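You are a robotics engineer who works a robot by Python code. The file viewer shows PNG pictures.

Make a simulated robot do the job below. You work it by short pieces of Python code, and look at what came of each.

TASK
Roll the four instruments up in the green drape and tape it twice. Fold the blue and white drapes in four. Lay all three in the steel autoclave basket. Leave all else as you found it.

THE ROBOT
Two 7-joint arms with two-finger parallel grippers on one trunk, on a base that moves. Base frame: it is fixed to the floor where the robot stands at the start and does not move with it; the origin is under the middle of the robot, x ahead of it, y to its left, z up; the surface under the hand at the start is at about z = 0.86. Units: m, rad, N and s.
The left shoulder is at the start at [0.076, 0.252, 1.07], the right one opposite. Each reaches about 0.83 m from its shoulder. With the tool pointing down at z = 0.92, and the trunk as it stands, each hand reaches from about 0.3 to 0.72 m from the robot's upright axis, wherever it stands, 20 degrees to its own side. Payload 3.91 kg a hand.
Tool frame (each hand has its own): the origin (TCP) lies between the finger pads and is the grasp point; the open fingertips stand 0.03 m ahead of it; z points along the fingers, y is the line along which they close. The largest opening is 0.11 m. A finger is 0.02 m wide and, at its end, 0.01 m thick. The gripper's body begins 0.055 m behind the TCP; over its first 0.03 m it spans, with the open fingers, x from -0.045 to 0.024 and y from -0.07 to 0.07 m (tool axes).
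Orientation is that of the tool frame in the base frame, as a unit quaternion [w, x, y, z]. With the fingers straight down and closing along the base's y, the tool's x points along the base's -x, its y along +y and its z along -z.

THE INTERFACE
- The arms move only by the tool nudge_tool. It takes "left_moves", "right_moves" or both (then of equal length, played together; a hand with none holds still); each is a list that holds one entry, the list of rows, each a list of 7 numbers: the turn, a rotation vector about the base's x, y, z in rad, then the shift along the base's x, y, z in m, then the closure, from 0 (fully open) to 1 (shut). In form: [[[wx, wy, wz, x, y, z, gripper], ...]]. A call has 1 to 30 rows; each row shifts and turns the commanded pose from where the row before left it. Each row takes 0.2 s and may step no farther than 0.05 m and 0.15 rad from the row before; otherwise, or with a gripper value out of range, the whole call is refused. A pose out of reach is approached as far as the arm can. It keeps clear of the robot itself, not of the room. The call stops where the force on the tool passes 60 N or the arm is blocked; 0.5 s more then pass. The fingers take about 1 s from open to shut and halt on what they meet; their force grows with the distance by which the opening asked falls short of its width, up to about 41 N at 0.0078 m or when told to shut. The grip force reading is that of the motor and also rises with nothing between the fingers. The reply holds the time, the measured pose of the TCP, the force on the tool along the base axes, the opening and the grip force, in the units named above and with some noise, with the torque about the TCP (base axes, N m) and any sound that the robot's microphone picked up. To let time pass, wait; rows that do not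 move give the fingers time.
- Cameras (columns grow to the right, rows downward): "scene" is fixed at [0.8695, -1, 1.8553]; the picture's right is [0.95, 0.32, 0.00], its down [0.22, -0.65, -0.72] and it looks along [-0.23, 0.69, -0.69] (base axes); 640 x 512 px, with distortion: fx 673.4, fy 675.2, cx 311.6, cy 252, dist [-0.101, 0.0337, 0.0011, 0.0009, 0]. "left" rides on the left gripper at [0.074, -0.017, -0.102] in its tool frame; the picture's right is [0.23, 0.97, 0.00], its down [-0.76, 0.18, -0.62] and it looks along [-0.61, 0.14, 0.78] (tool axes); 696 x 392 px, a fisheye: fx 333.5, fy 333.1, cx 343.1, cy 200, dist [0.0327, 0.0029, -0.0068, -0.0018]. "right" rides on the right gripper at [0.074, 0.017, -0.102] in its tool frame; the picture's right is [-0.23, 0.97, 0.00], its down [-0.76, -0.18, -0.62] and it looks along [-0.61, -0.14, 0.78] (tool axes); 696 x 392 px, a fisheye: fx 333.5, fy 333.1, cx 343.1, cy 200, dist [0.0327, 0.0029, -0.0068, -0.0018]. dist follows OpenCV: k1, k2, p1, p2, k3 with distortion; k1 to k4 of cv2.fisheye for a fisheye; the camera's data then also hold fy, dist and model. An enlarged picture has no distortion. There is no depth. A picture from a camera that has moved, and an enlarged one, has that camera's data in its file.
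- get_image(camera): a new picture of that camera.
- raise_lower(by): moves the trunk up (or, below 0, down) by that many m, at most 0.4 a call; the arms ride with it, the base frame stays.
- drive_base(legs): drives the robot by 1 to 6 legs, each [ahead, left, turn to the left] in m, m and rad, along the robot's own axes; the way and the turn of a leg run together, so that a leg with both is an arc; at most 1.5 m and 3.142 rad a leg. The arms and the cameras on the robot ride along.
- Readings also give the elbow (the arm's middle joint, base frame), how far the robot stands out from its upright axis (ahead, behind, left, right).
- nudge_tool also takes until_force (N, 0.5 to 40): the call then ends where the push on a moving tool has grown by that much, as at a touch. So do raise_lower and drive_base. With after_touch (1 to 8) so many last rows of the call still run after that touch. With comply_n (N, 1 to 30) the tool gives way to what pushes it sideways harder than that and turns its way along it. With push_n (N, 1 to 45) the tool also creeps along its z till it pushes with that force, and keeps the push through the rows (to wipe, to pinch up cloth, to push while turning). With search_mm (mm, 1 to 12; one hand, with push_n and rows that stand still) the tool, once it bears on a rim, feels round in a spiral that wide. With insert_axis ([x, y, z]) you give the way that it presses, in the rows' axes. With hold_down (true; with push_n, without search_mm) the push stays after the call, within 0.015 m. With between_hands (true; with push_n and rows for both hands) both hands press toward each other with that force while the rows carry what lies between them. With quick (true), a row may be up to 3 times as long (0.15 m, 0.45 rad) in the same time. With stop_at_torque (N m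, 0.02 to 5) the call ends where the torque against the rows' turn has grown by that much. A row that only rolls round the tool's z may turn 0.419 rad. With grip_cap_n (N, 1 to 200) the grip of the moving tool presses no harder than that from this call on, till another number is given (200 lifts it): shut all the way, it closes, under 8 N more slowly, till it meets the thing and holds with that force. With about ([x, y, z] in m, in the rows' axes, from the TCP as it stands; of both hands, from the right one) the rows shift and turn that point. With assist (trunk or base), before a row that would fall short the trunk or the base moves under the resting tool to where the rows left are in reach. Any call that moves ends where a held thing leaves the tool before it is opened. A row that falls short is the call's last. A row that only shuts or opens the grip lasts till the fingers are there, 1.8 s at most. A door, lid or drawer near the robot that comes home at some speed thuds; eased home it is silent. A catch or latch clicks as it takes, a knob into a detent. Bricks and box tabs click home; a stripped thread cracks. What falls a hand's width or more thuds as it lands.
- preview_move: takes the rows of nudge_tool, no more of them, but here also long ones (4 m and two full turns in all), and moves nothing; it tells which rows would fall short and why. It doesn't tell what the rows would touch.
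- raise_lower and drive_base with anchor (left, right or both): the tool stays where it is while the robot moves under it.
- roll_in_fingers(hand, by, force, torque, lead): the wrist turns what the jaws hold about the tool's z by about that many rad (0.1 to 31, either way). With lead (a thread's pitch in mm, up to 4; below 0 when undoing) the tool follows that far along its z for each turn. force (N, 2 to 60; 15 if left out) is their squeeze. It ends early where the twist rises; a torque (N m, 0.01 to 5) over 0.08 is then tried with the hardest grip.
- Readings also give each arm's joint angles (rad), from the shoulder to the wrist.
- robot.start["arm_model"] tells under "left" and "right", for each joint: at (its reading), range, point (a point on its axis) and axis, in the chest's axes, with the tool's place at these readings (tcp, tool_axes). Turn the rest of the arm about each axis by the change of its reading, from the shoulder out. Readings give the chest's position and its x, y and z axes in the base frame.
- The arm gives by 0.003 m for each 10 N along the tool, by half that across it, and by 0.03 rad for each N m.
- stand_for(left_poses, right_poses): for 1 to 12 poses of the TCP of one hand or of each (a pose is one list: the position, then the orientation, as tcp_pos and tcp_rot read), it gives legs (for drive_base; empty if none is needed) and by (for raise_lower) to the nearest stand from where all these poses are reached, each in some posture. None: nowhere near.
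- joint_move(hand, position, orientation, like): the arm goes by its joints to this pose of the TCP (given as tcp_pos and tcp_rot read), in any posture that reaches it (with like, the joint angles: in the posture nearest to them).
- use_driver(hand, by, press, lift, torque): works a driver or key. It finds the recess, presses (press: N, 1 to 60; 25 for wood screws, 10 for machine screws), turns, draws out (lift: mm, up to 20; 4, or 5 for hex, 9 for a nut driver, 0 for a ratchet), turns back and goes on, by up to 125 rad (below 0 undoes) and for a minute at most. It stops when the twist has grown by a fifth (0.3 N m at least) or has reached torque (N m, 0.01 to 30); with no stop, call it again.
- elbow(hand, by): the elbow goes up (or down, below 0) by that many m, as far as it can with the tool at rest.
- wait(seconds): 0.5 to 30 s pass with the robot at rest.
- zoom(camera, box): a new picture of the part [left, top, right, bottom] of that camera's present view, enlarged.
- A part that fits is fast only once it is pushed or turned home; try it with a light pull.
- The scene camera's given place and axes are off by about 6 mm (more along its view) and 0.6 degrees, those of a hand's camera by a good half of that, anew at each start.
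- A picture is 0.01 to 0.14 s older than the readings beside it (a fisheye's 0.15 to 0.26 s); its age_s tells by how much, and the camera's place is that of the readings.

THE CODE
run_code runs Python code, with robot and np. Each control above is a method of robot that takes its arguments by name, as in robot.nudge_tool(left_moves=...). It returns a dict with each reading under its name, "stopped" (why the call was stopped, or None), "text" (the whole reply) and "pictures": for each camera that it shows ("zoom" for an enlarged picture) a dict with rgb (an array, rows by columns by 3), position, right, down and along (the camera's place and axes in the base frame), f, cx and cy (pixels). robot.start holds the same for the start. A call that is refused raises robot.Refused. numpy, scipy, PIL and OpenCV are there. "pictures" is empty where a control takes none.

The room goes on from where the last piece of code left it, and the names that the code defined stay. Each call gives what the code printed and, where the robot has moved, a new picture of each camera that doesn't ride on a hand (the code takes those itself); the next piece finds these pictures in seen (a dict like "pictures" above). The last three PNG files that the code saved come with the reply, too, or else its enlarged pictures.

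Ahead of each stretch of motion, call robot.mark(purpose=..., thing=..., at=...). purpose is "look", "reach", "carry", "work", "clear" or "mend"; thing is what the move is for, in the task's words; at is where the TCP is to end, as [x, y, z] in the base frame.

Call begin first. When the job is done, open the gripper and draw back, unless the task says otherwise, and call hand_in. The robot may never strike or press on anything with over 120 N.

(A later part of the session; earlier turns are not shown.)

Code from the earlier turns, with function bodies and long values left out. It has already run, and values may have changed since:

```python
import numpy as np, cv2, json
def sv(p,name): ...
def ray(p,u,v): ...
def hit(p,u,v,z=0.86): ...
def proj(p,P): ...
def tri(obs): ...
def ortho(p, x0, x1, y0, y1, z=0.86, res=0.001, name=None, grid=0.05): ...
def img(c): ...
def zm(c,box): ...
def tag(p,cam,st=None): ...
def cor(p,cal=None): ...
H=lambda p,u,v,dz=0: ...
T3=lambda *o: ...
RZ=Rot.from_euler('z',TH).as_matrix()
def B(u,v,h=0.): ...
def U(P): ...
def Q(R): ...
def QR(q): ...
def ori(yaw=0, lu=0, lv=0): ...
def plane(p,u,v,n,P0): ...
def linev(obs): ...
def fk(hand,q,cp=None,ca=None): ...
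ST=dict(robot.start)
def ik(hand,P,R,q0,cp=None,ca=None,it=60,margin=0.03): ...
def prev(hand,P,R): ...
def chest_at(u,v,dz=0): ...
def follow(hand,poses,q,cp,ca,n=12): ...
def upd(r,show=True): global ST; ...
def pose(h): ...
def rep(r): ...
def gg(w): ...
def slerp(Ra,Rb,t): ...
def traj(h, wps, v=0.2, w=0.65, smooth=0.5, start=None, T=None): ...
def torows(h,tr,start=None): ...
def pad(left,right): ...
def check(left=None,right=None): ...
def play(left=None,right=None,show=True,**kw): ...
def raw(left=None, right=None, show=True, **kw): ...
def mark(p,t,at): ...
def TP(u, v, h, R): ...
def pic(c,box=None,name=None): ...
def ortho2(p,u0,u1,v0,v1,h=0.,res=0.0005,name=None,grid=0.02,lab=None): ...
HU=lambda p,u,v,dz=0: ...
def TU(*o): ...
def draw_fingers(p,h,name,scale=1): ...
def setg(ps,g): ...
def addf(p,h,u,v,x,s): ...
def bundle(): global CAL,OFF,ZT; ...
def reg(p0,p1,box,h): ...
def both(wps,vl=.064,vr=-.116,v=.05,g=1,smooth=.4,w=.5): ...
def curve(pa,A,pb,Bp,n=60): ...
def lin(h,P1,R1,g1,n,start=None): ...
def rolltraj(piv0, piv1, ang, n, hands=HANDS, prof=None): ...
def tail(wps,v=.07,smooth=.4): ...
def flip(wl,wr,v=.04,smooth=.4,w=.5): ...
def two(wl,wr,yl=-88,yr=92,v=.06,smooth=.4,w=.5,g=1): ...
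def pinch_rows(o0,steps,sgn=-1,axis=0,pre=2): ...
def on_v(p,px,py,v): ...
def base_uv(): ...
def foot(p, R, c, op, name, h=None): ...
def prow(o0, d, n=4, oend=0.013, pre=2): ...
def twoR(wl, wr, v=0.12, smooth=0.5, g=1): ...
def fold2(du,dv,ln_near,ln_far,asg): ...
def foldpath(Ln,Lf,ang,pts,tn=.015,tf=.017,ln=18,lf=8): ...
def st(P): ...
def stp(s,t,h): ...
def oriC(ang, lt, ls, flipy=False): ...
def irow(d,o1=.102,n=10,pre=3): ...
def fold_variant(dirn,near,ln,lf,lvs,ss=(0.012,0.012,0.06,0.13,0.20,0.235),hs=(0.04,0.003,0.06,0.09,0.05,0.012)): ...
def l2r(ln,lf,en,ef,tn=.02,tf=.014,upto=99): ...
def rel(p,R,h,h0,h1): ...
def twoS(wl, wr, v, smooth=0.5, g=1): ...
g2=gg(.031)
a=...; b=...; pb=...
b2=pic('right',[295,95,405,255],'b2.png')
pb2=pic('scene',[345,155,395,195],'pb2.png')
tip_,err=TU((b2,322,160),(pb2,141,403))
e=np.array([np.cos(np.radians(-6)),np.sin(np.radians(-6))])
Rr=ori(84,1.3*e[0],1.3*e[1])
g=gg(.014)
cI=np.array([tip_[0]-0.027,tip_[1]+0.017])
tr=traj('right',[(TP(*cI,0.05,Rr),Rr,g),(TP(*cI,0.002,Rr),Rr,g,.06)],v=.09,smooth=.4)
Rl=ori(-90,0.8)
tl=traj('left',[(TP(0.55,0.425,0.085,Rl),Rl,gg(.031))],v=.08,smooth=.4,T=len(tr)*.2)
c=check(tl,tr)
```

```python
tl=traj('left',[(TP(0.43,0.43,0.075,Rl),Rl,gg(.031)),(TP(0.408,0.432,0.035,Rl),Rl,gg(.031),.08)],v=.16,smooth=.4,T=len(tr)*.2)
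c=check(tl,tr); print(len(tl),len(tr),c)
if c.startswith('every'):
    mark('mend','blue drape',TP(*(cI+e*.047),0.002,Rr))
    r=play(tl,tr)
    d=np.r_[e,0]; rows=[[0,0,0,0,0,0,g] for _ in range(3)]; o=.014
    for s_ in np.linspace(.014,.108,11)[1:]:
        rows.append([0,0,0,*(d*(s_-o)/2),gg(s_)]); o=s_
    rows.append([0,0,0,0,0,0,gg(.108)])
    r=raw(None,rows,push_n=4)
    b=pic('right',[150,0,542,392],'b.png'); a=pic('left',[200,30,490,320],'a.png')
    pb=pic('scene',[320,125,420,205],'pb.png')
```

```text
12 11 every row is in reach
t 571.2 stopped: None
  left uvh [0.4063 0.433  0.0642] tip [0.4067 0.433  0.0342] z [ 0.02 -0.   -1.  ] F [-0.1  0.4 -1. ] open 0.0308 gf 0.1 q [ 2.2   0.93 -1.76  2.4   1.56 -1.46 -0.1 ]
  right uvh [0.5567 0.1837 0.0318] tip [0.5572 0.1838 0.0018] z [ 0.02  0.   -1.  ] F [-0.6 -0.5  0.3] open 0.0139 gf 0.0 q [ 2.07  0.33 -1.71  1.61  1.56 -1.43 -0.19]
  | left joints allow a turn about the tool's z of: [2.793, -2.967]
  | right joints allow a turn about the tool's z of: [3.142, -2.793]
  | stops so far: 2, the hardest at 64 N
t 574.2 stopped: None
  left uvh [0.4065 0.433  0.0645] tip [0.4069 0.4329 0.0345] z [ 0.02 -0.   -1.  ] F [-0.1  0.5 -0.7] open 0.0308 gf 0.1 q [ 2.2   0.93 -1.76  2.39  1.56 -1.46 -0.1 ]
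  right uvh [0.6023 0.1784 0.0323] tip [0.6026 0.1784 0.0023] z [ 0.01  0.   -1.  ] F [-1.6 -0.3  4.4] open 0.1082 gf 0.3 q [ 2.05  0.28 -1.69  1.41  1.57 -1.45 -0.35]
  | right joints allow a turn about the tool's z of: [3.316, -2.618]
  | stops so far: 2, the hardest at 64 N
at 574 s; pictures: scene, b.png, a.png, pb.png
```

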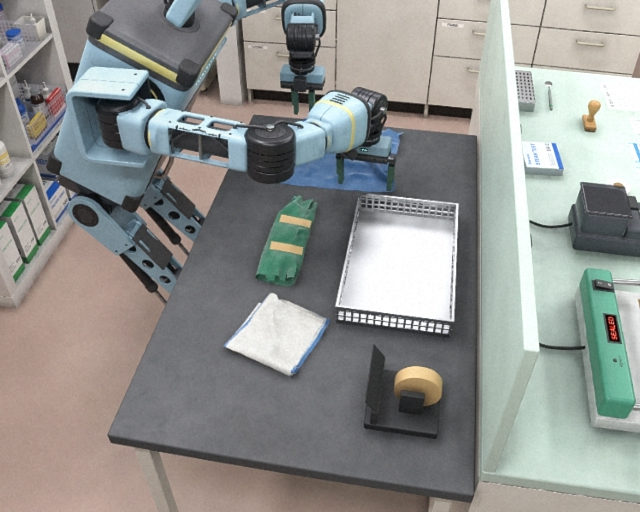

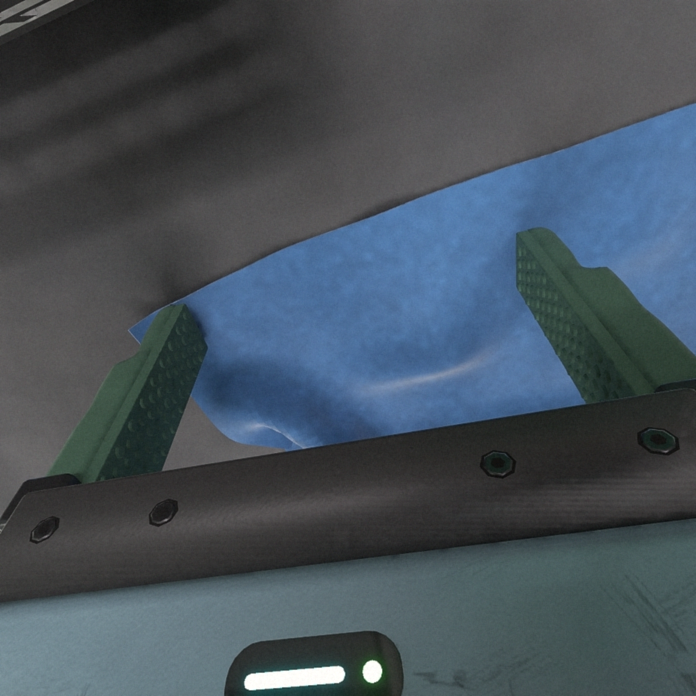

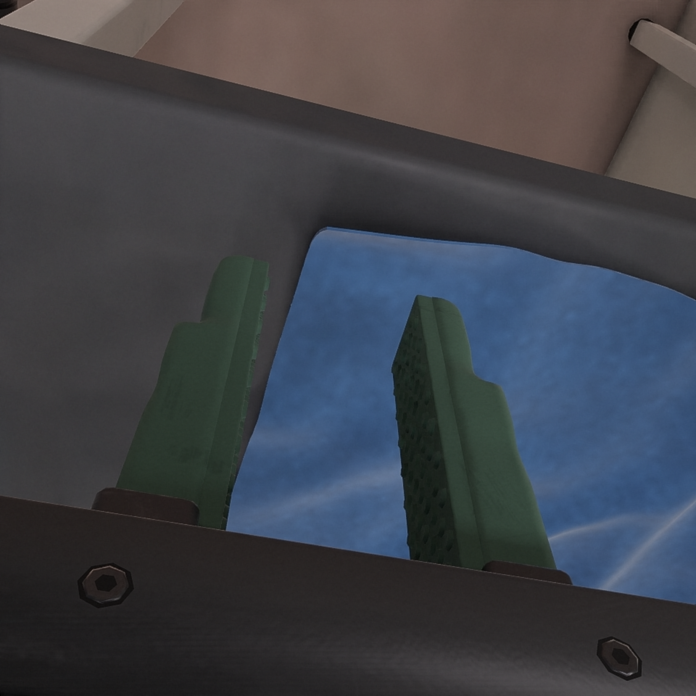

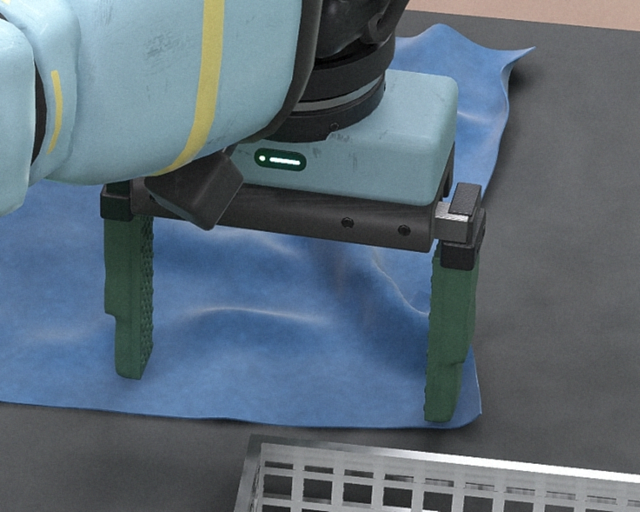

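```python
print('near left',HU(a,322,229,.008),HU(a,305,262,.001),HU(a,270,370,.001),HU(a,230,510,.001),'left edge',HU(a,500,247,.006),HU(a,620,272,.003))
Rr0=Rr; Rr=ori(90,0.8); g=gg(.031)
cR=np.array([0.391+0.0115,0.155+0.009])
tr=traj('right',[(TP(0.6026,0.1784,0.03,Rr0),Rr0,gg(.108),.1),(TP(0.56,0.175,0.05,Rr),Rr,gg(.07)),(TP(cR[0]+.01,cR[1],0.045,Rr),Rr,g),(TP(*cR,0.024,Rr),Rr,g,.06)],v=.16,smooth=.4)
c=check(None,tr); print(len(tr),c)
if c.startswith('every'):
    mark('mend','blue drape',TP(*cR,0.001,Rr))
    r=play(None,tr)
    b=pic('right',[200,30,490,320],'b.png'); foot(b,Rr,(*cR,0.001),0.031,'b.png')
    pb=pic('scene',[300,115,420,211],'pb.png')
```

```text
near left [0.4019 0.4402 0.008 ] [0.4001 0.4274 0.001 ] [0.397  0.3919 0.001 ] [0.3934 0.3312 0.001 ] left edge [0.4457 0.4446 0.006 ] [0.4794 0.4439 0.003 ]
12 every row is in reach
t 577.0 stopped: None
  left uvh [0.4067 0.4329 0.0644] tip [0.4072 0.4328 0.0344] z [ 0.02 -0.   -1.  ] F [ 0.2  0.5 -1.2] open 0.0308 gf 0.0 q [ 2.2   0.93 -1.76  2.39  1.56 -1.46 -0.1 ]
  right uvh [0.4023 0.1633 0.0522] tip [0.4031 0.1631 0.0222] z [ 0.03 -0.   -1.  ] F [-0.3 -0.4 -0.1] open 0.0312 gf 0.1 q [ 2.1   0.46 -1.69  2.22  1.52 -1.48  0.19]
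  | right joints allow a turn about the tool's z of: [2.793, -3.142]
  | stops so far: 2, the hardest at 64 N
at 577 s; pictures: scene, b.png, pb.png
```

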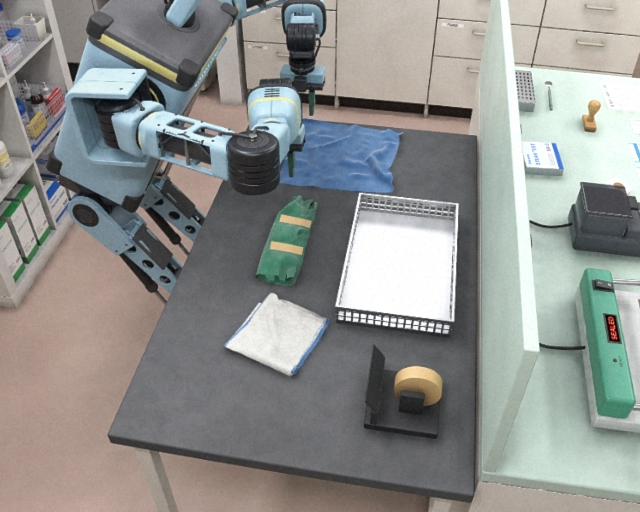

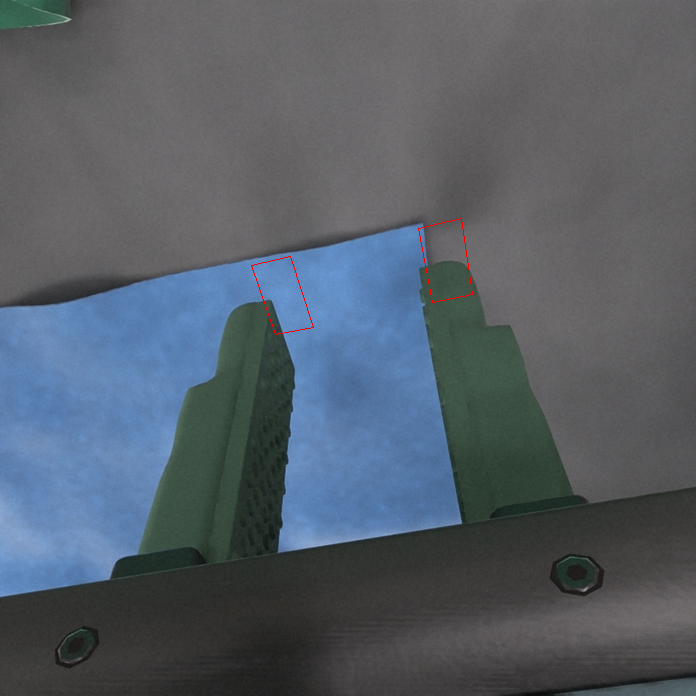

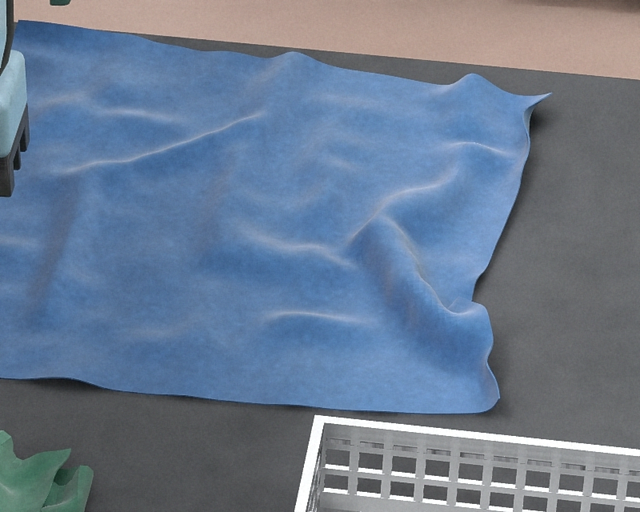

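```python
k=HU(b,423,224,.001); print(k,HU(b,427,262,.001))
cR=np.array([k[0]+0.0115,k[1]+0.009]); cL=np.array([0.4118,0.4295]); Rl=ori(-95,0.8)
tr=traj('right',[(TP(*cR,0.014,Rr),Rr,g),(TP(*cR,0.002,Rr),Rr,g)],v=.04,smooth=.3,T=1.2)
tl=traj('left',[(TP(*cL,0.02,Rl),Rl,g),(TP(*cL,0.003,Rl),Rl,g)],v=.04,smooth=.3,T=1.2)
c=check(tl,tr); print(c)
if c.startswith('every'):
    r=play(tl,tr)
    b=pic('right',[230,60,490,320],'b.png'); a=pic('left',[230,60,490,320],'a.png')
```

```text
[0.3858 0.1532 0.001 ] [0.3865 0.1629 0.001 ]
every row is in reach
t 578.5 stopped: None
  left uvh [0.4114 0.4298 0.0332] tip [0.4119 0.4297 0.0032] z [ 0.02 -0.   -1.  ] F [-0.3  0.7 -0.2] open 0.0308 gf 0.2 q [ 2.13  0.91 -1.8   2.37  1.46 -1.42 -0.18]
  right uvh [0.3978 0.1631 0.0324] tip [0.3982 0.1632 0.0024] z [ 0.01  0.   -1.  ] F [-0.3 -0.4  0. ] open 0.0312 gf 0.0 q [ 2.06  0.46 -1.71  2.22  1.47 -1.46  0.19]
  | left joints allow a turn about the tool's z of: [2.793, -3.142]
  | right joints allow a turn about the tool's z of: [2.793, -3.142]
  | stops so far: 2, the hardest at 64 N
at 579 s; pictures: scene, b.png, a.png
```

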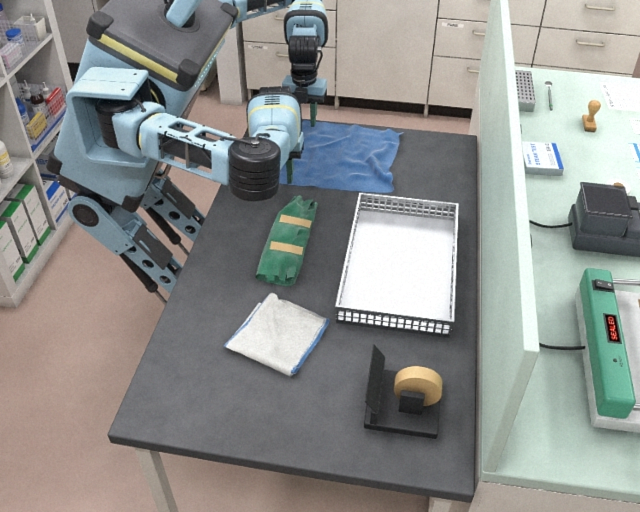

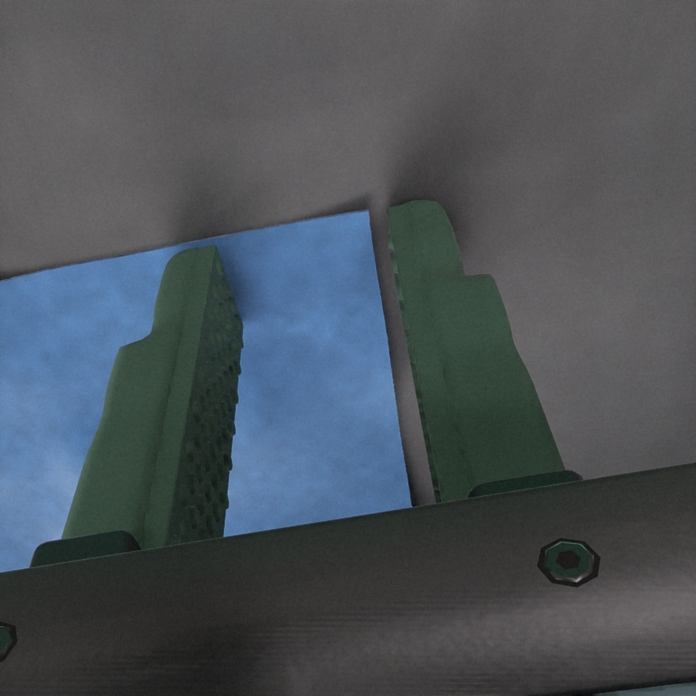

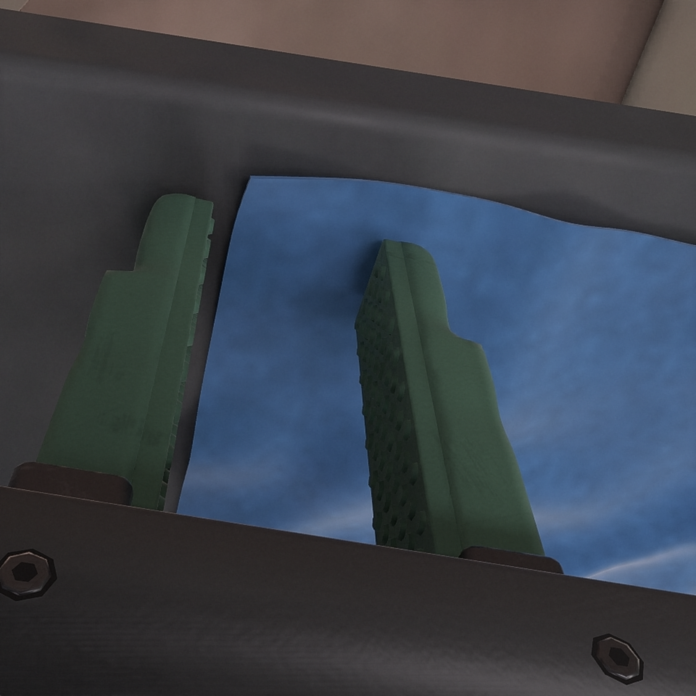

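```python
r=raw(prow(.031,[-1,0.087,0],n=4,pre=3),prow(.031,[-1,0,0],n=4,pre=3),push_n=7,grip_cap_n=30)
if min(ST['left_opening'],ST['right_opening'])>0.0009:
    wl=[(0.395,0.422,0.035,ori(-93,2)),(0.398,0.405,0.105,ori(-90,5))]
    wr=[(0.388,0.160,0.035,ori(90,2)),(0.398,0.146,0.105,ori(90,5))]
    tl,tr=twoS(wl,wr,[.07,.09])
    c=check(tl,tr); print(c)
    if c.startswith('every'):
        mark('work','blue drape',TP(*wr[-1]))
        r=play(tl,tr)
b=pic('right',None,'b.png'); a=pic('left',None,'a.png')
pb=pic('scene',[280,100,420,212],'pb.png')
```

```text
t 581.5 stopped: None
  left uvh [0.3983 0.4304 0.0334] tip [0.3988 0.4304 0.0034] z [ 0.02  0.   -1.  ] F [ 1.  -0.7  7.8] open 0.0022 gf 25.1 q [ 2.12  0.92 -1.79  2.41  1.45 -1.43 -0.15]
  right uvh [0.3845 0.1631 0.0324] tip [0.3848 0.1632 0.0024] z [ 0.01  0.01 -1.  ] F [ 0.9 -0.3  8.1] open 0.0018 gf 25.1 q [ 2.06  0.46 -1.71  2.26  1.46 -1.46  0.23]
  | left joints allow a turn about the tool's z of: [2.793, -3.142]
  | right joints allow a turn about the tool's z of: [2.793, -3.142]
  | stops so far: 2, the hardest at 64 N
every row is in reach
t 583.7 stopped: None
  left uvh [0.3944 0.4058 0.1313] tip [0.3969 0.4057 0.1014] z [ 0.08 -0.   -1.  ] F [-0.5  0.8 -1.2] open 0.0022 gf 25.4 q [ 2.31  0.85 -1.61  2.44  1.7  -1.54  0.02]
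  right uvh [0.3941 0.1462 0.1326] tip [0.3966 0.146  0.1027] z [ 0.08 -0.   -1.  ] F [-0.4 -0.4 -0.3] open 0.0018 gf 24.0 q [ 2.23  0.52 -1.53  2.3   1.68 -1.59  0.2 ]
  | left joints allow a turn about the tool's z of: [2.967, -2.967]
  | right joints allow a turn about the tool's z of: [2.793, -3.142]
  | stops so far: 2, the hardest at 64 N
at 584 s; pictures: scene, b.png, a.png, pb.png
```

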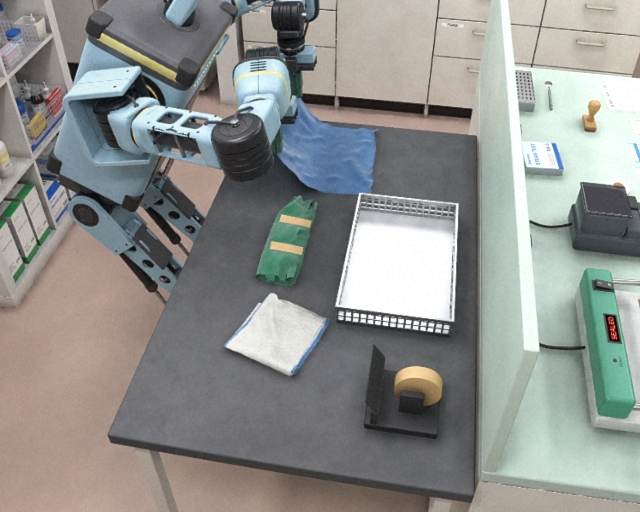

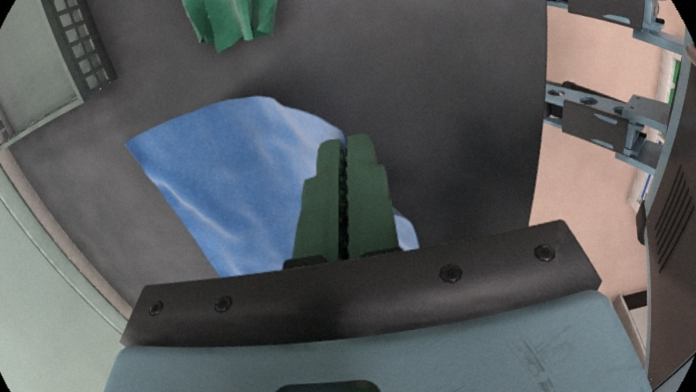

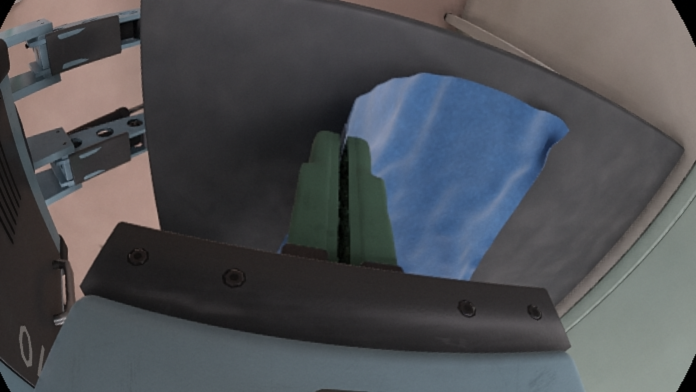

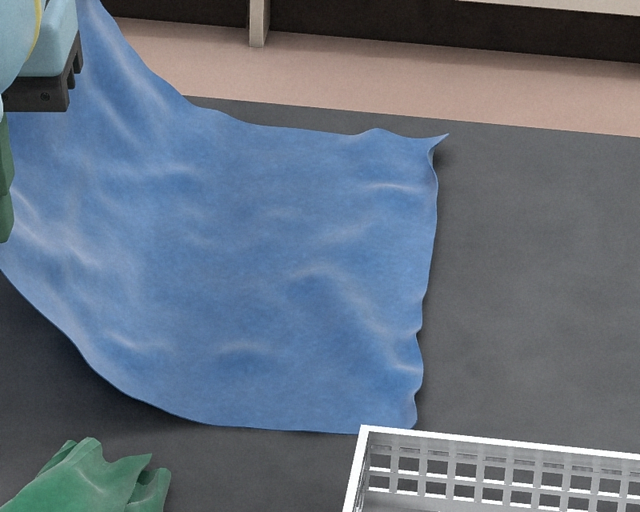

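```python
print('far right',HU(b,125,145,.003),'edge',HU(b,165,121,.001),HU(b,215,104,.002),'far edge',HU(b,160,193,.003),HU(b,220,273,.001))
print('far left',TU((a,570,130),(pb,449,134)),'edge',HU(a,500,93,.002),HU(a,430,73,.003),'far edge',HU(a,530,190,.002),HU(a,472,278,.001))
```

```text
far right [0.6259 0.1462 0.003 ] edge [0.5669 0.1371 0.001 ] [0.5116 0.1357 0.002 ] far edge [0.618  0.2076 0.003 ] [0.6124 0.3382 0.001 ]
far left (array([0.612 , 0.4201, 0.0115]), array([0.0006, 0.0006])) edge [0.5291 0.4277 0.002 ] [0.4658 0.4271 0.003 ] far edge [0.6161 0.3437 0.002 ] [0.6214 0.2002 0.001 ]
at 584 s; pictures: none, as the robot has not moved
```

```python
path=[(0.485,0.108,-6),(0.558,0.080,-18),(0.592,0.042,-26),(0.605,0.015,-28)]
wl=[(u-0.006*k/3,0.408,h,ori(-90,l)) for k,(u,h,l) in enumerate(path)]
wr=[(u+0.006*k/3,0.147,h,ori(90,l)) for k,(u,h,l) in enumerate(path)]
tl,tr=twoS(wl,wr,[.1,.1,.08,.05])
c=check(tl,tr); print(c)
if c.startswith('every'):
    mark('work','blue drape',TP(*wr[-1]))
    r=play(tl,tr)
    b=pic('right',[170,0,520,350],'b.png'); a=pic('left',[170,0,520,350],'a.png')
    pb=pic('scene',[280,105,410,209],'pb.png')
```

```text
every row is in reach
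t 588.0 stopped: None
  left uvh [0.613  0.408  0.0418] tip [0.599  0.408  0.0153] z [-0.47 -0.   -0.88] F [-0.1  0.8 -1.1] open 0.0022 gf 25.1 q [ 2.02  0.35 -1.69  0.99  1.91 -1.83 -0.9 ]
  right uvh [0.6253 0.1465 0.0407] tip [0.6113 0.1465 0.0142] z [-0.47 -0.   -0.88] F [-0.2 -0.3 -0.2] open 0.0018 gf 24.9 q [ 1.97  0.03 -1.59  0.65  1.82 -1.89 -0.93]
  | left joints allow a turn about the tool's z of: [2.094, -4.189]
  | right joints allow a turn about the tool's z of: [4.014, -2.094]
  | stops so far: 2, the hardest at 64 N
at 588 s; pictures: scene, b.png, a.png, pb.png
```

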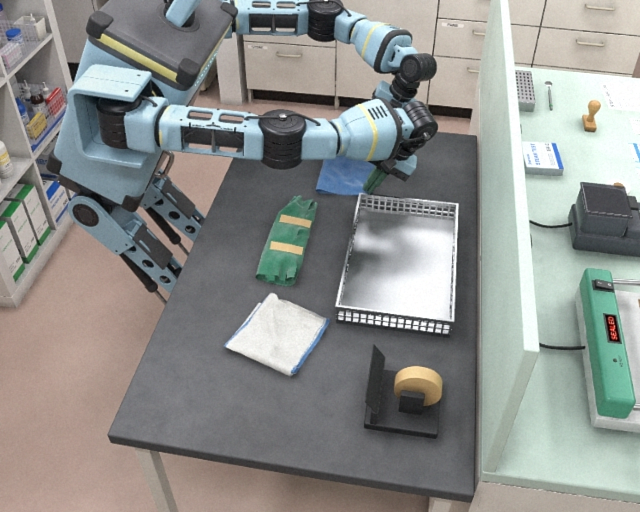

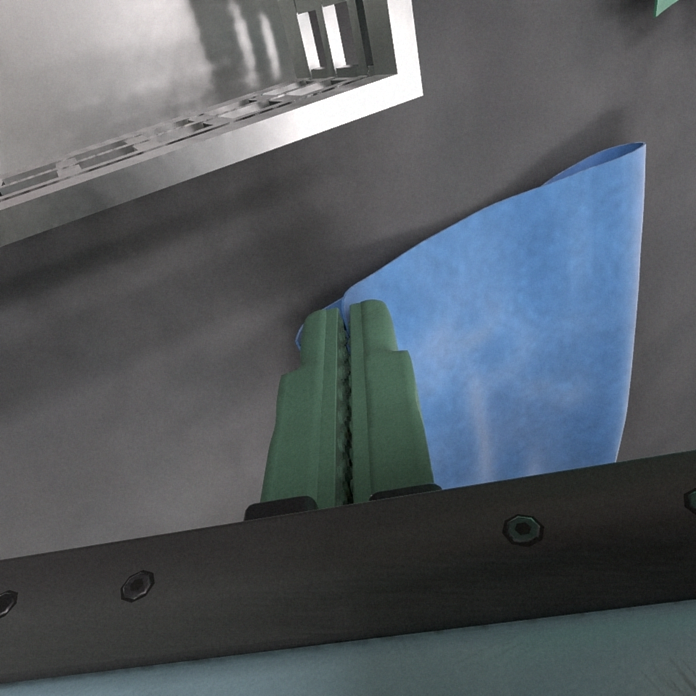

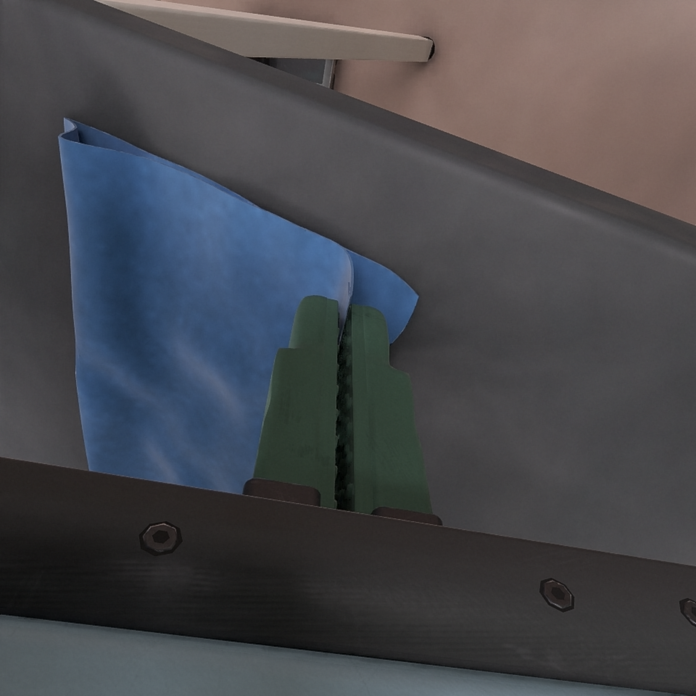

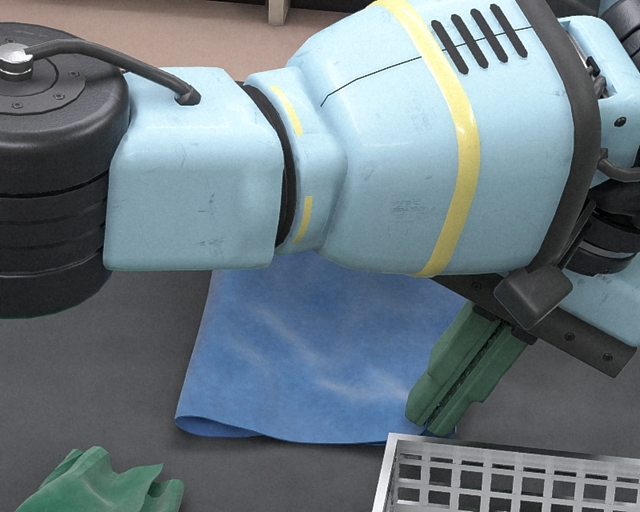

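```python
g=gg(.022)
tl=traj('left',[(TP(0.610,0.408,0.017,ori(-90,-27)),ori(-90,-27),g,.02),(TP(0.624,0.409,0.024,ori(-90,-21)),ori(-90,-21),gg(.026),.04),(TP(0.622,0.412,0.07,ori(-100,-12)),ori(-100,-12),gg(.033),.1)],smooth=.3,T=1.8)
tr=traj('right',[(TP(0.621,0.147,0.017,ori(90,-26)),ori(90,-26),g,.02),(TP(0.635,0.147,0.024,ori(90,-20)),ori(90,-20),gg(.026),.04),(TP(0.625,0.155,0.07,ori(82,-12)),ori(82,-12),gg(.033),.1)],smooth=.3,T=1.8)
c=check(tl,tr); print(len(tl),len(tr),c)
if c.startswith('every'):
    mark('clear','blue drape',TP(0.625,0.155,0.07,ori(82,-12)))
    r=play(tl,tr)
    b=pic('right',[120,0,512,392],'b.png'); a=pic('left',[130,0,522,392],'a.png')
    pb=pic('scene',[280,105,410,209],'pb.png')
```

```text
9 9 every row is in reach
t 590.3 stopped: None
  left uvh [0.6289 0.4119 0.0985] tip [0.6225 0.4121 0.0692] z [-0.22  0.01 -0.98] F [-0.1  0.5 -1.3] open 0.033 gf 0.0 q [ 2.15  0.46 -1.66  1.23  1.81 -1.7  -0.96]
  right uvh [0.6313 0.1547 0.1002] tip [0.6251 0.1548 0.0709] z [-0.21  0.   -0.98] F [-0.3 -0.3 -0.2] open 0.0326 gf 0.0 q [ 2.12  0.19 -1.6   1.05  1.78 -1.72 -0.58]
  | left joints allow a turn about the tool's z of: [1.92, -4.014]
  | right joints allow a turn about the tool's z of: [3.665, -2.443]
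  | stops so far: 2, the hardest at 64 N
at 590 s; pictures: scene, b.png, a.png, pb.png
```

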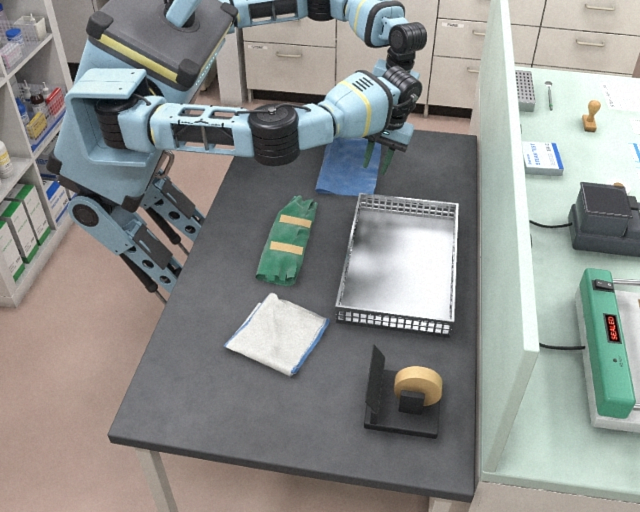

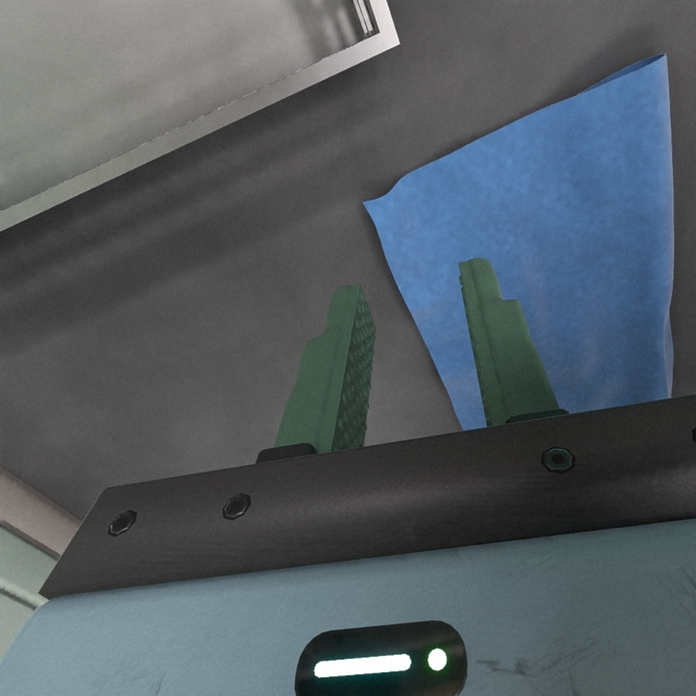

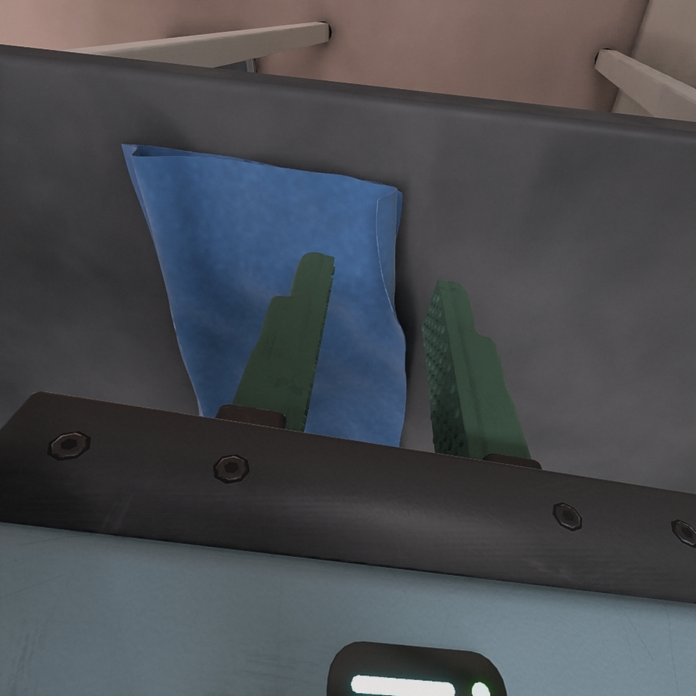

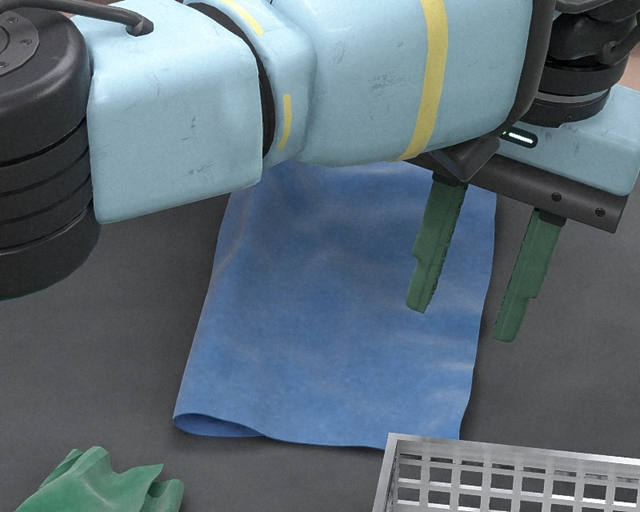

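```python
print('Ln',HU(a,122,144,.003),HU(a,133,156,.012),'Lf',HU(a,403,193,.003),'curl',HU(a,378,203,.018),'mid',HU(a,280,166,.003))
print('Rn',HU(b,666,54,.005),'Rf',HU(b,362,201,.003),'mid',HU(b,500,128,.003),'crease mid',HU(b,672,300,.005),'far mid',HU(b,455,425,.004))
def plan2(dirn,N,F,ang,ln,lf,en,ef,upto=99,tn=.021,tf=.02):
    a_=np.radians(ang); et=np.array([np.cos(a_),np.sin(a_)]); es=np.array([-np.sin(a_),np.cos(a_)]); sg=1 if dirn=='r2l' else -1
    ss=(0.013,0.013,0.001,0.055,0.135,0.215,0.265); hs=(0.04,0.003,0.003,0.07,0.098,0.06,0.015); k=(0,0,0,0.0,0.25,0.7,1)
    wn=[(*(N+tn*et+sg*s*es),h,oriC(ang,ln,sg*(1.5*(1-q)-en*q))) for s,h,q in zip(ss,hs,k)]
    wf=[(*(F-tf*et+sg*s*es),h,oriC(ang,lf,sg*(1.5*(1-q)-ef*q),True)) for s,h,q in zip(ss,hs,k)]
    wl=[(0.615,0.40,0.075,ori(-140,-6))]+wf; wr=[(0.55,0.22,0.085,ori(40,2))]+wn
    return wl[:upto],wr[:upto]
LnB=HU(a,122,144,.003)[:2]; LfB=HU(a,403,193,.003)[:2]
for ln in(11,16,22):
    print(ln,'l2r pick',check(*twoR(*plan2('l2r',LnB,LfB,0,ln,2,22,6,4,tf=.012),v=.15))[:160])
```

```text
Ln [0.4825 0.4286 0.003 ] [0.4942 0.4268 0.012 ] Lf [0.6161 0.4231 0.003 ] curl [0.6087 0.4228 0.018 ] mid [0.5603 0.4278 0.003 ]
Rn [0.4876 0.135  0.005 ] Rf [0.6291 0.1367 0.003 ] mid [0.5619 0.1338 0.003 ] crease mid [0.4873 0.2636 0.005 ] far mid [0.6341 0.288  0.004 ]
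11 l2r pick right hand would fall short: row 15, 16, 17, 18 (row 15: the arm would meet the robot's body; short by 0.011 m and 0.035 rad; no clear posture reaches the last 
16 l2r pick right hand would fall short: row 15, 16, 17 (row 15: the arm would meet the robot's body; short by 0.012 m and 0.035 rad; no clear posture reaches the last pose
22 l2r pick right hand would fall short: row 16, 17, 18 (row 16: the arm would meet the robot's body; short by 0.02 m and 0.035 rad; no clear posture reaches the last pose
at 590 s; pictures: scene
```

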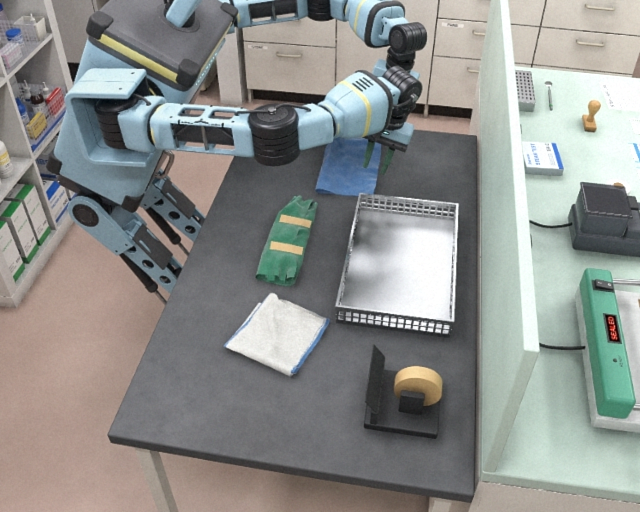

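```python
RnB=HU(b,666,54,.005)[:2]; RfB=HU(b,362,201,.003)[:2]
print(check(*twoR(*plan2('l2r',LnB,LfB,0,11,2,22,6,4,tf=.012),v=.15)))
def plan3(N,F,ang,ln,lf,en,ef,upto=99,tn=.019,tf=.014,send=.27):
    a_=np.radians(ang); et=np.array([np.cos(a_),np.sin(a_)]); es=np.array([-np.sin(a_),np.cos(a_)])
    ss=(0.013,0.013,0.001,0.055,0.14,0.22,send); hs=(0.04,0.003,0.003,0.075,0.103,0.075,0.017); k=(0,0,0,0.0,0.25,0.7,1)
    wn=[(*(N+tn*et+s*es),h,oriC(ang,ln,(1.0*(1-q)-en*q))) for s,h,q in zip(ss,hs,k)]
    wf=[(*(F-tf*et+s*es),h,oriC(ang,lf,(1.0*(1-q)-ef*q),True)) for s,h,q in zip(ss,hs,k)]
    wl=[(0.625,0.32,0.08,ori(-150,0))]+wf; wr=[(0.53,0.15,0.07,ori(35,2))]+wn
    return wl[:upto],wr[:upto]
for ln,lf in((8,2),(11,4),(14,7)):
    print(ln,lf,'pick',check(*twoS(*plan3(RnB,RfB,0,ln,lf,0,22,4),v=.15))[:200])
    print(ln,lf,'all',check(*twoS(*plan3(RnB,RfB,0,ln,lf,0,22),v=.15))[:200])
```

```text
right hand would fall short: row 15, 16, 17, 18 (row 15: the arm would meet the robot's body; short by 0.011 m and 0.035 rad; no clear posture reaches the last pose from here; it does with the base 0.071 m ahead and 0.071 to the left; it does with the tool turned by [0.157, 0.209, 0.035] rad about the base axes; with assist the robot looks for a place from which the rows are in reach)
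8 2 pick every row is in reach
8 2 all every row is in reach
11 4 pick every row is in reach
11 4 all every row is in reach
14 7 pick every row is in reach
14 7 all every row is in reach
at 590 s; pictures: scene
```

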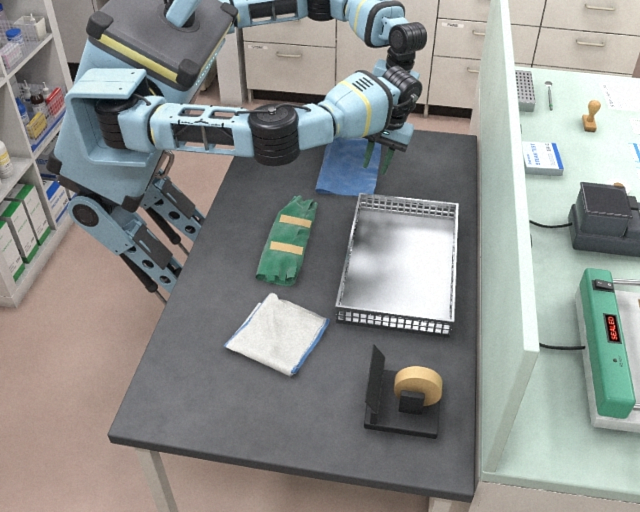

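```python
ang=0.; et=np.array([1.,0]); es=np.array([0,1.])
Rr=oriC(0,8,1.0); Rl=oriC(0,2,1.0,True)
cR=RnB+0.019*et+0.0125*es; cL=RfB-0.015*et+0.0145*es; cL[0]=max(cL[0],cR[0]+0.107)
wl=[(0.625,0.32,0.08,ori(-150,0)),(cL[0],cL[1]+.01,0.06,Rl),(*cL,0.028,Rl)]
wr=[(0.53,0.15,0.07,ori(35,2)),(cR[0],cR[1],0.055,Rr),(*cR,0.028,Rr)]
tl,tr=twoS(wl,wr,[.1,.16,.07],g=gg(.033))
tl=[(P,R,gg(.037)) for P,R,_ in tl]
c=check(tl,tr); print(len(tl),c)
if c.startswith('every'):
    mark('reach','blue drape',TP(*cR,0.003,Rr))
    r=play(tl,tr)
    b=pic('right',[200,30,490,320],'b.png'); foot(b,Rr,(*cR,0.003),0.033,'b.png')
    a=pic('left',[200,30,490,320],'a.png'); foot(a,Rl,(*cL,0.002),0.037,'a.png')
    pb=pic('scene',[305,150,385,214],'pb.png')
```

```text
18 every row is in reach
t 594.3 stopped: None
  left uvh [0.613  0.1502 0.0582] tip [0.6138 0.1507 0.0282] z [ 0.03  0.02 -1.  ] F [-0.2  0.5 -0.7] open 0.0372 gf 0.1 q [ 2.07 -0.14 -1.65  0.96  1.59 -1.52 -2.04]
  right uvh [0.5024 0.1468 0.0579] tip [0.5064 0.1472 0.0282] z [ 0.13  0.01 -0.99] F [-0.5 -0.4 -0.1] open 0.0326 gf 0.1 q [ 2.17  0.5  -1.75  1.99  1.47 -1.39  1.49]
  | left joints allow a turn about the tool's z of: [0.873, -5.061]
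  | right joints allow a turn about the tool's z of: [1.571, -2.967]
  | stops so far: 2, the hardest at 64 N
at 594 s; pictures: scene, b.png, a.png, pb.png
```

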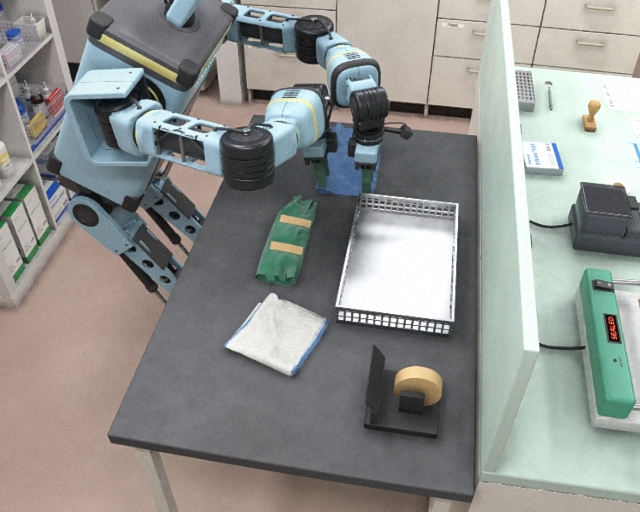

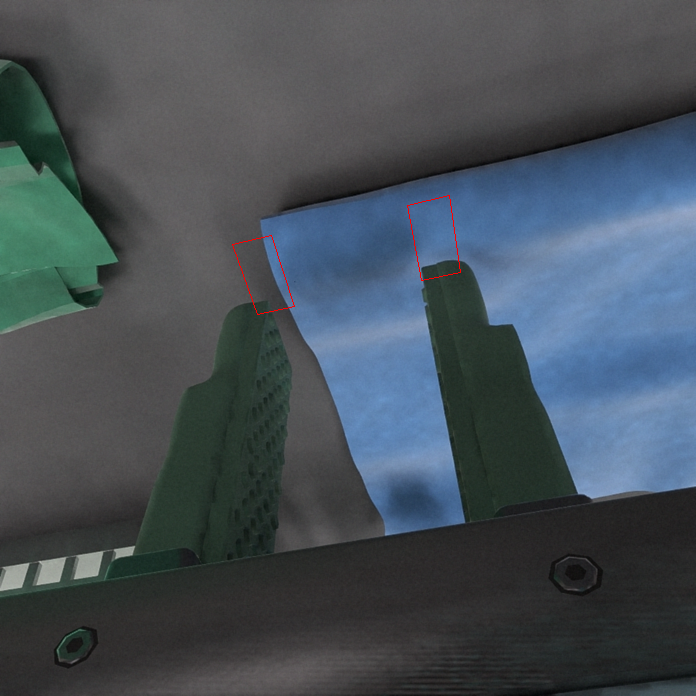

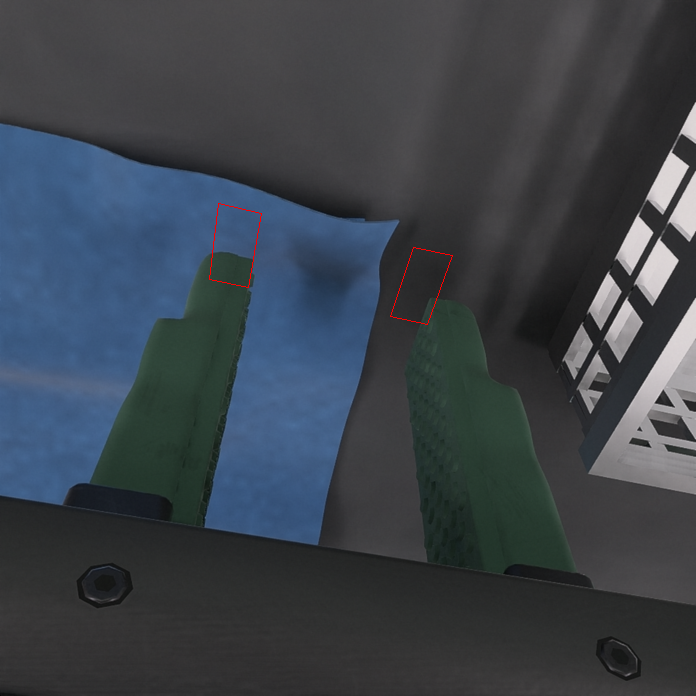

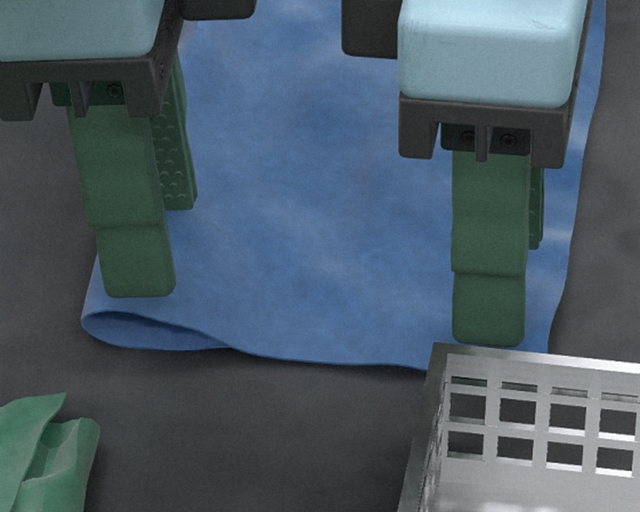

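```python
print(HU(b,261,219,.007),HU(b,285,305,.006),HU(a,399,220,.003),HU(a,365,219,.002))
cR2=cR+np.array([0.0,-0.0045]); cL2=cL+np.array([0.002,0.0015])
tl=traj('left',[(TP(*cL2,0.018,Rl),Rl,gg(.037)),(TP(*cL2,0.004,Rl),Rl,gg(.037))],v=.04,smooth=.3,T=1.2)
tr=traj('right',[(TP(*cR2,0.02,Rr),Rr,gg(.033)),(TP(*cR2,0.0045,Rr),Rr,gg(.033))],v=.04,smooth=.3,T=1.2)
c=check(tl,tr); print(len(tl),c)
if c.startswith('every'):
    r=play(tl,tr)
    b=pic('right',[200,30,490,320],'b.png'); a=pic('left',[200,30,490,320],'a.png')
```

```text
[0.489  0.1311 0.007 ] [0.5142 0.1293 0.006 ] [0.63   0.1379 0.003 ] [0.628  0.1456 0.002 ]
6 every row is in reach
t 595.8 stopped: None
  left uvh [0.615  0.1523 0.0338] tip [0.6161 0.1527 0.0039] z [ 0.04  0.02 -1.  ] F [-0.1  0.7  0.2] open 0.0372 gf 0.0 q [ 2.05 -0.14 -1.7   0.95  1.59 -1.46 -2.04]
  right uvh [0.5019 0.1427 0.0343] tip [0.5063 0.1431 0.0047] z [ 0.15  0.02 -0.99] F [-0.4 -0.2 -0.2] open 0.0326 gf 0.0 q [ 2.14  0.51 -1.79  2.    1.41 -1.35  1.51]
  | left joints allow a turn about the tool's z of: [0.873, -5.061]
  | right joints allow a turn about the tool's z of: [1.571, -2.967]
  | stops so far: 2, the hardest at 64 N
at 596 s; pictures: scene, b.png, a.png
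```

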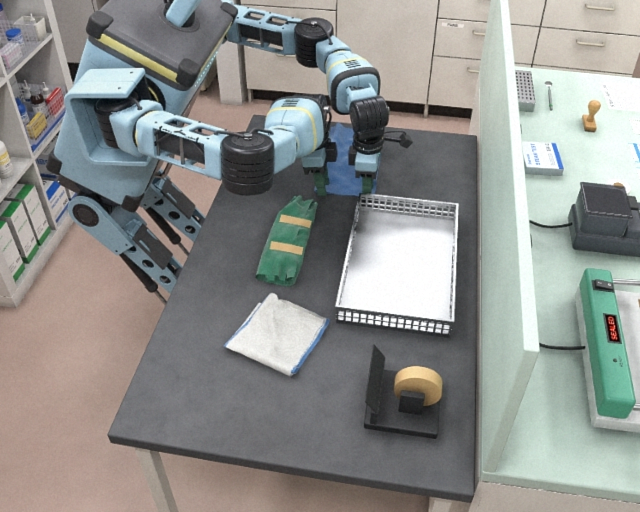

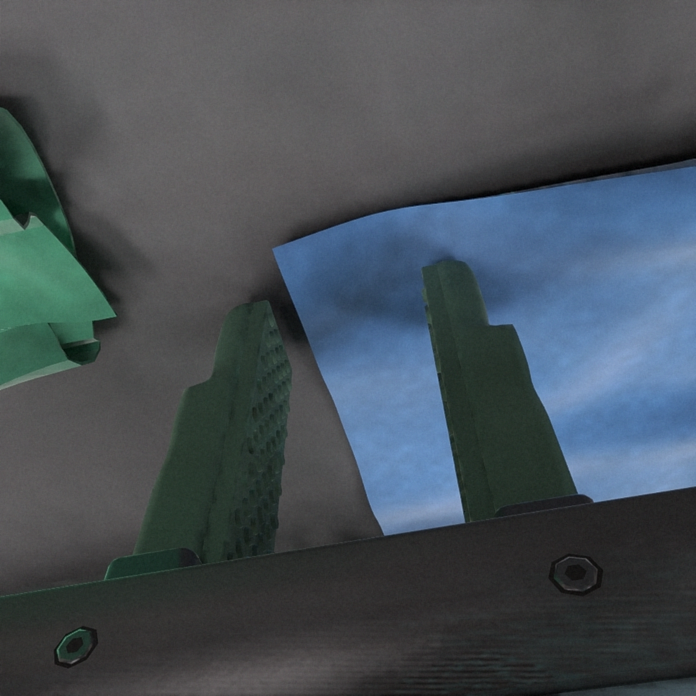

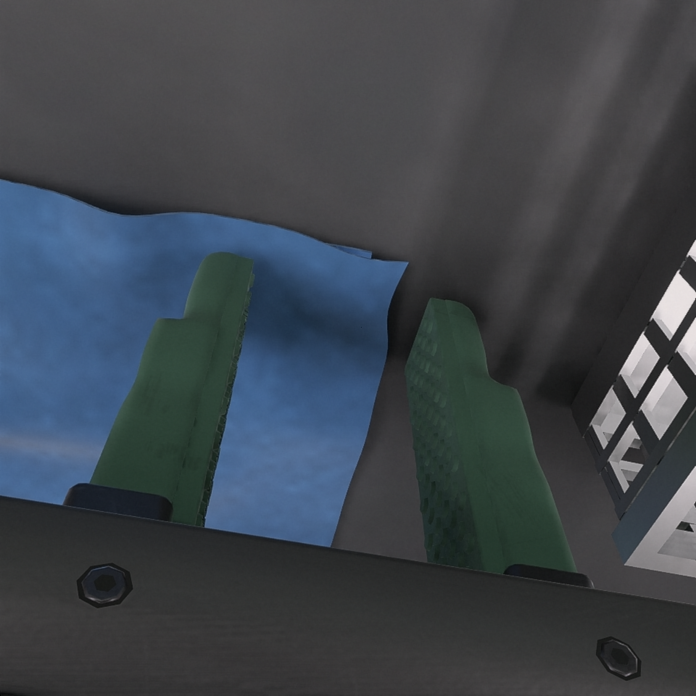

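```python
P,R=pose('left')
for sh in(.017,.013,.009):
    c=check(traj('left',[(P+RZ@np.r_[-es*sh,-0.002],R,gg(.037))],v=.03),None); print(sh,c[:150])
    if c.startswith('every'): break
d=[0,-1,0]
rl=prow(.037,d,n=4,pre=3); rr=prow(.033,d,n=4,pre=3)
k=min(sh/.017,1)
rl=[[q[0],q[1],q[2],q[3]*k,q[4]*k,q[5],q[6]] for q in rl]
mark('reach','blue drape',P+RZ@np.r_[-es*sh,-0.002])
r=raw(rl,rr,push_n=7,grip_cap_n=31)
b=pic('right',[200,30,490,320],'b.png'); a=pic('left',[200,30,490,320],'a.png')
pb=pic('scene',[295,115,415,211],'pb.png')
```

```text
0.017 every row is in reach
t 598.4 stopped: None
  left uvh [0.6136 0.1351 0.034 ] tip [0.6148 0.1355 0.0041] z [ 0.04  0.02 -1.  ] F [-1.   1.2  7.5] open 0.002 gf 41.2 q [ 2.04 -0.2  -1.69  0.87  1.58 -1.46 -2.06]
  right uvh [0.5034 0.1293 0.0324] tip [0.5078 0.13   0.0028] z [ 0.15  0.02 -0.99] F [-0.  -0.2  6.7] open 0.0022 gf 32.8 q [ 2.13  0.55 -1.79  2.01  1.4  -1.34  1.48]
  | left joints allow a turn about the tool's z of: [0.873, -5.061]
  | right joints allow a turn about the tool's z of: [1.571, -2.967]
  | stops so far: 2, the hardest at 64 N
at 598 s; pictures: scene, b.png, a.png, pb.png
```

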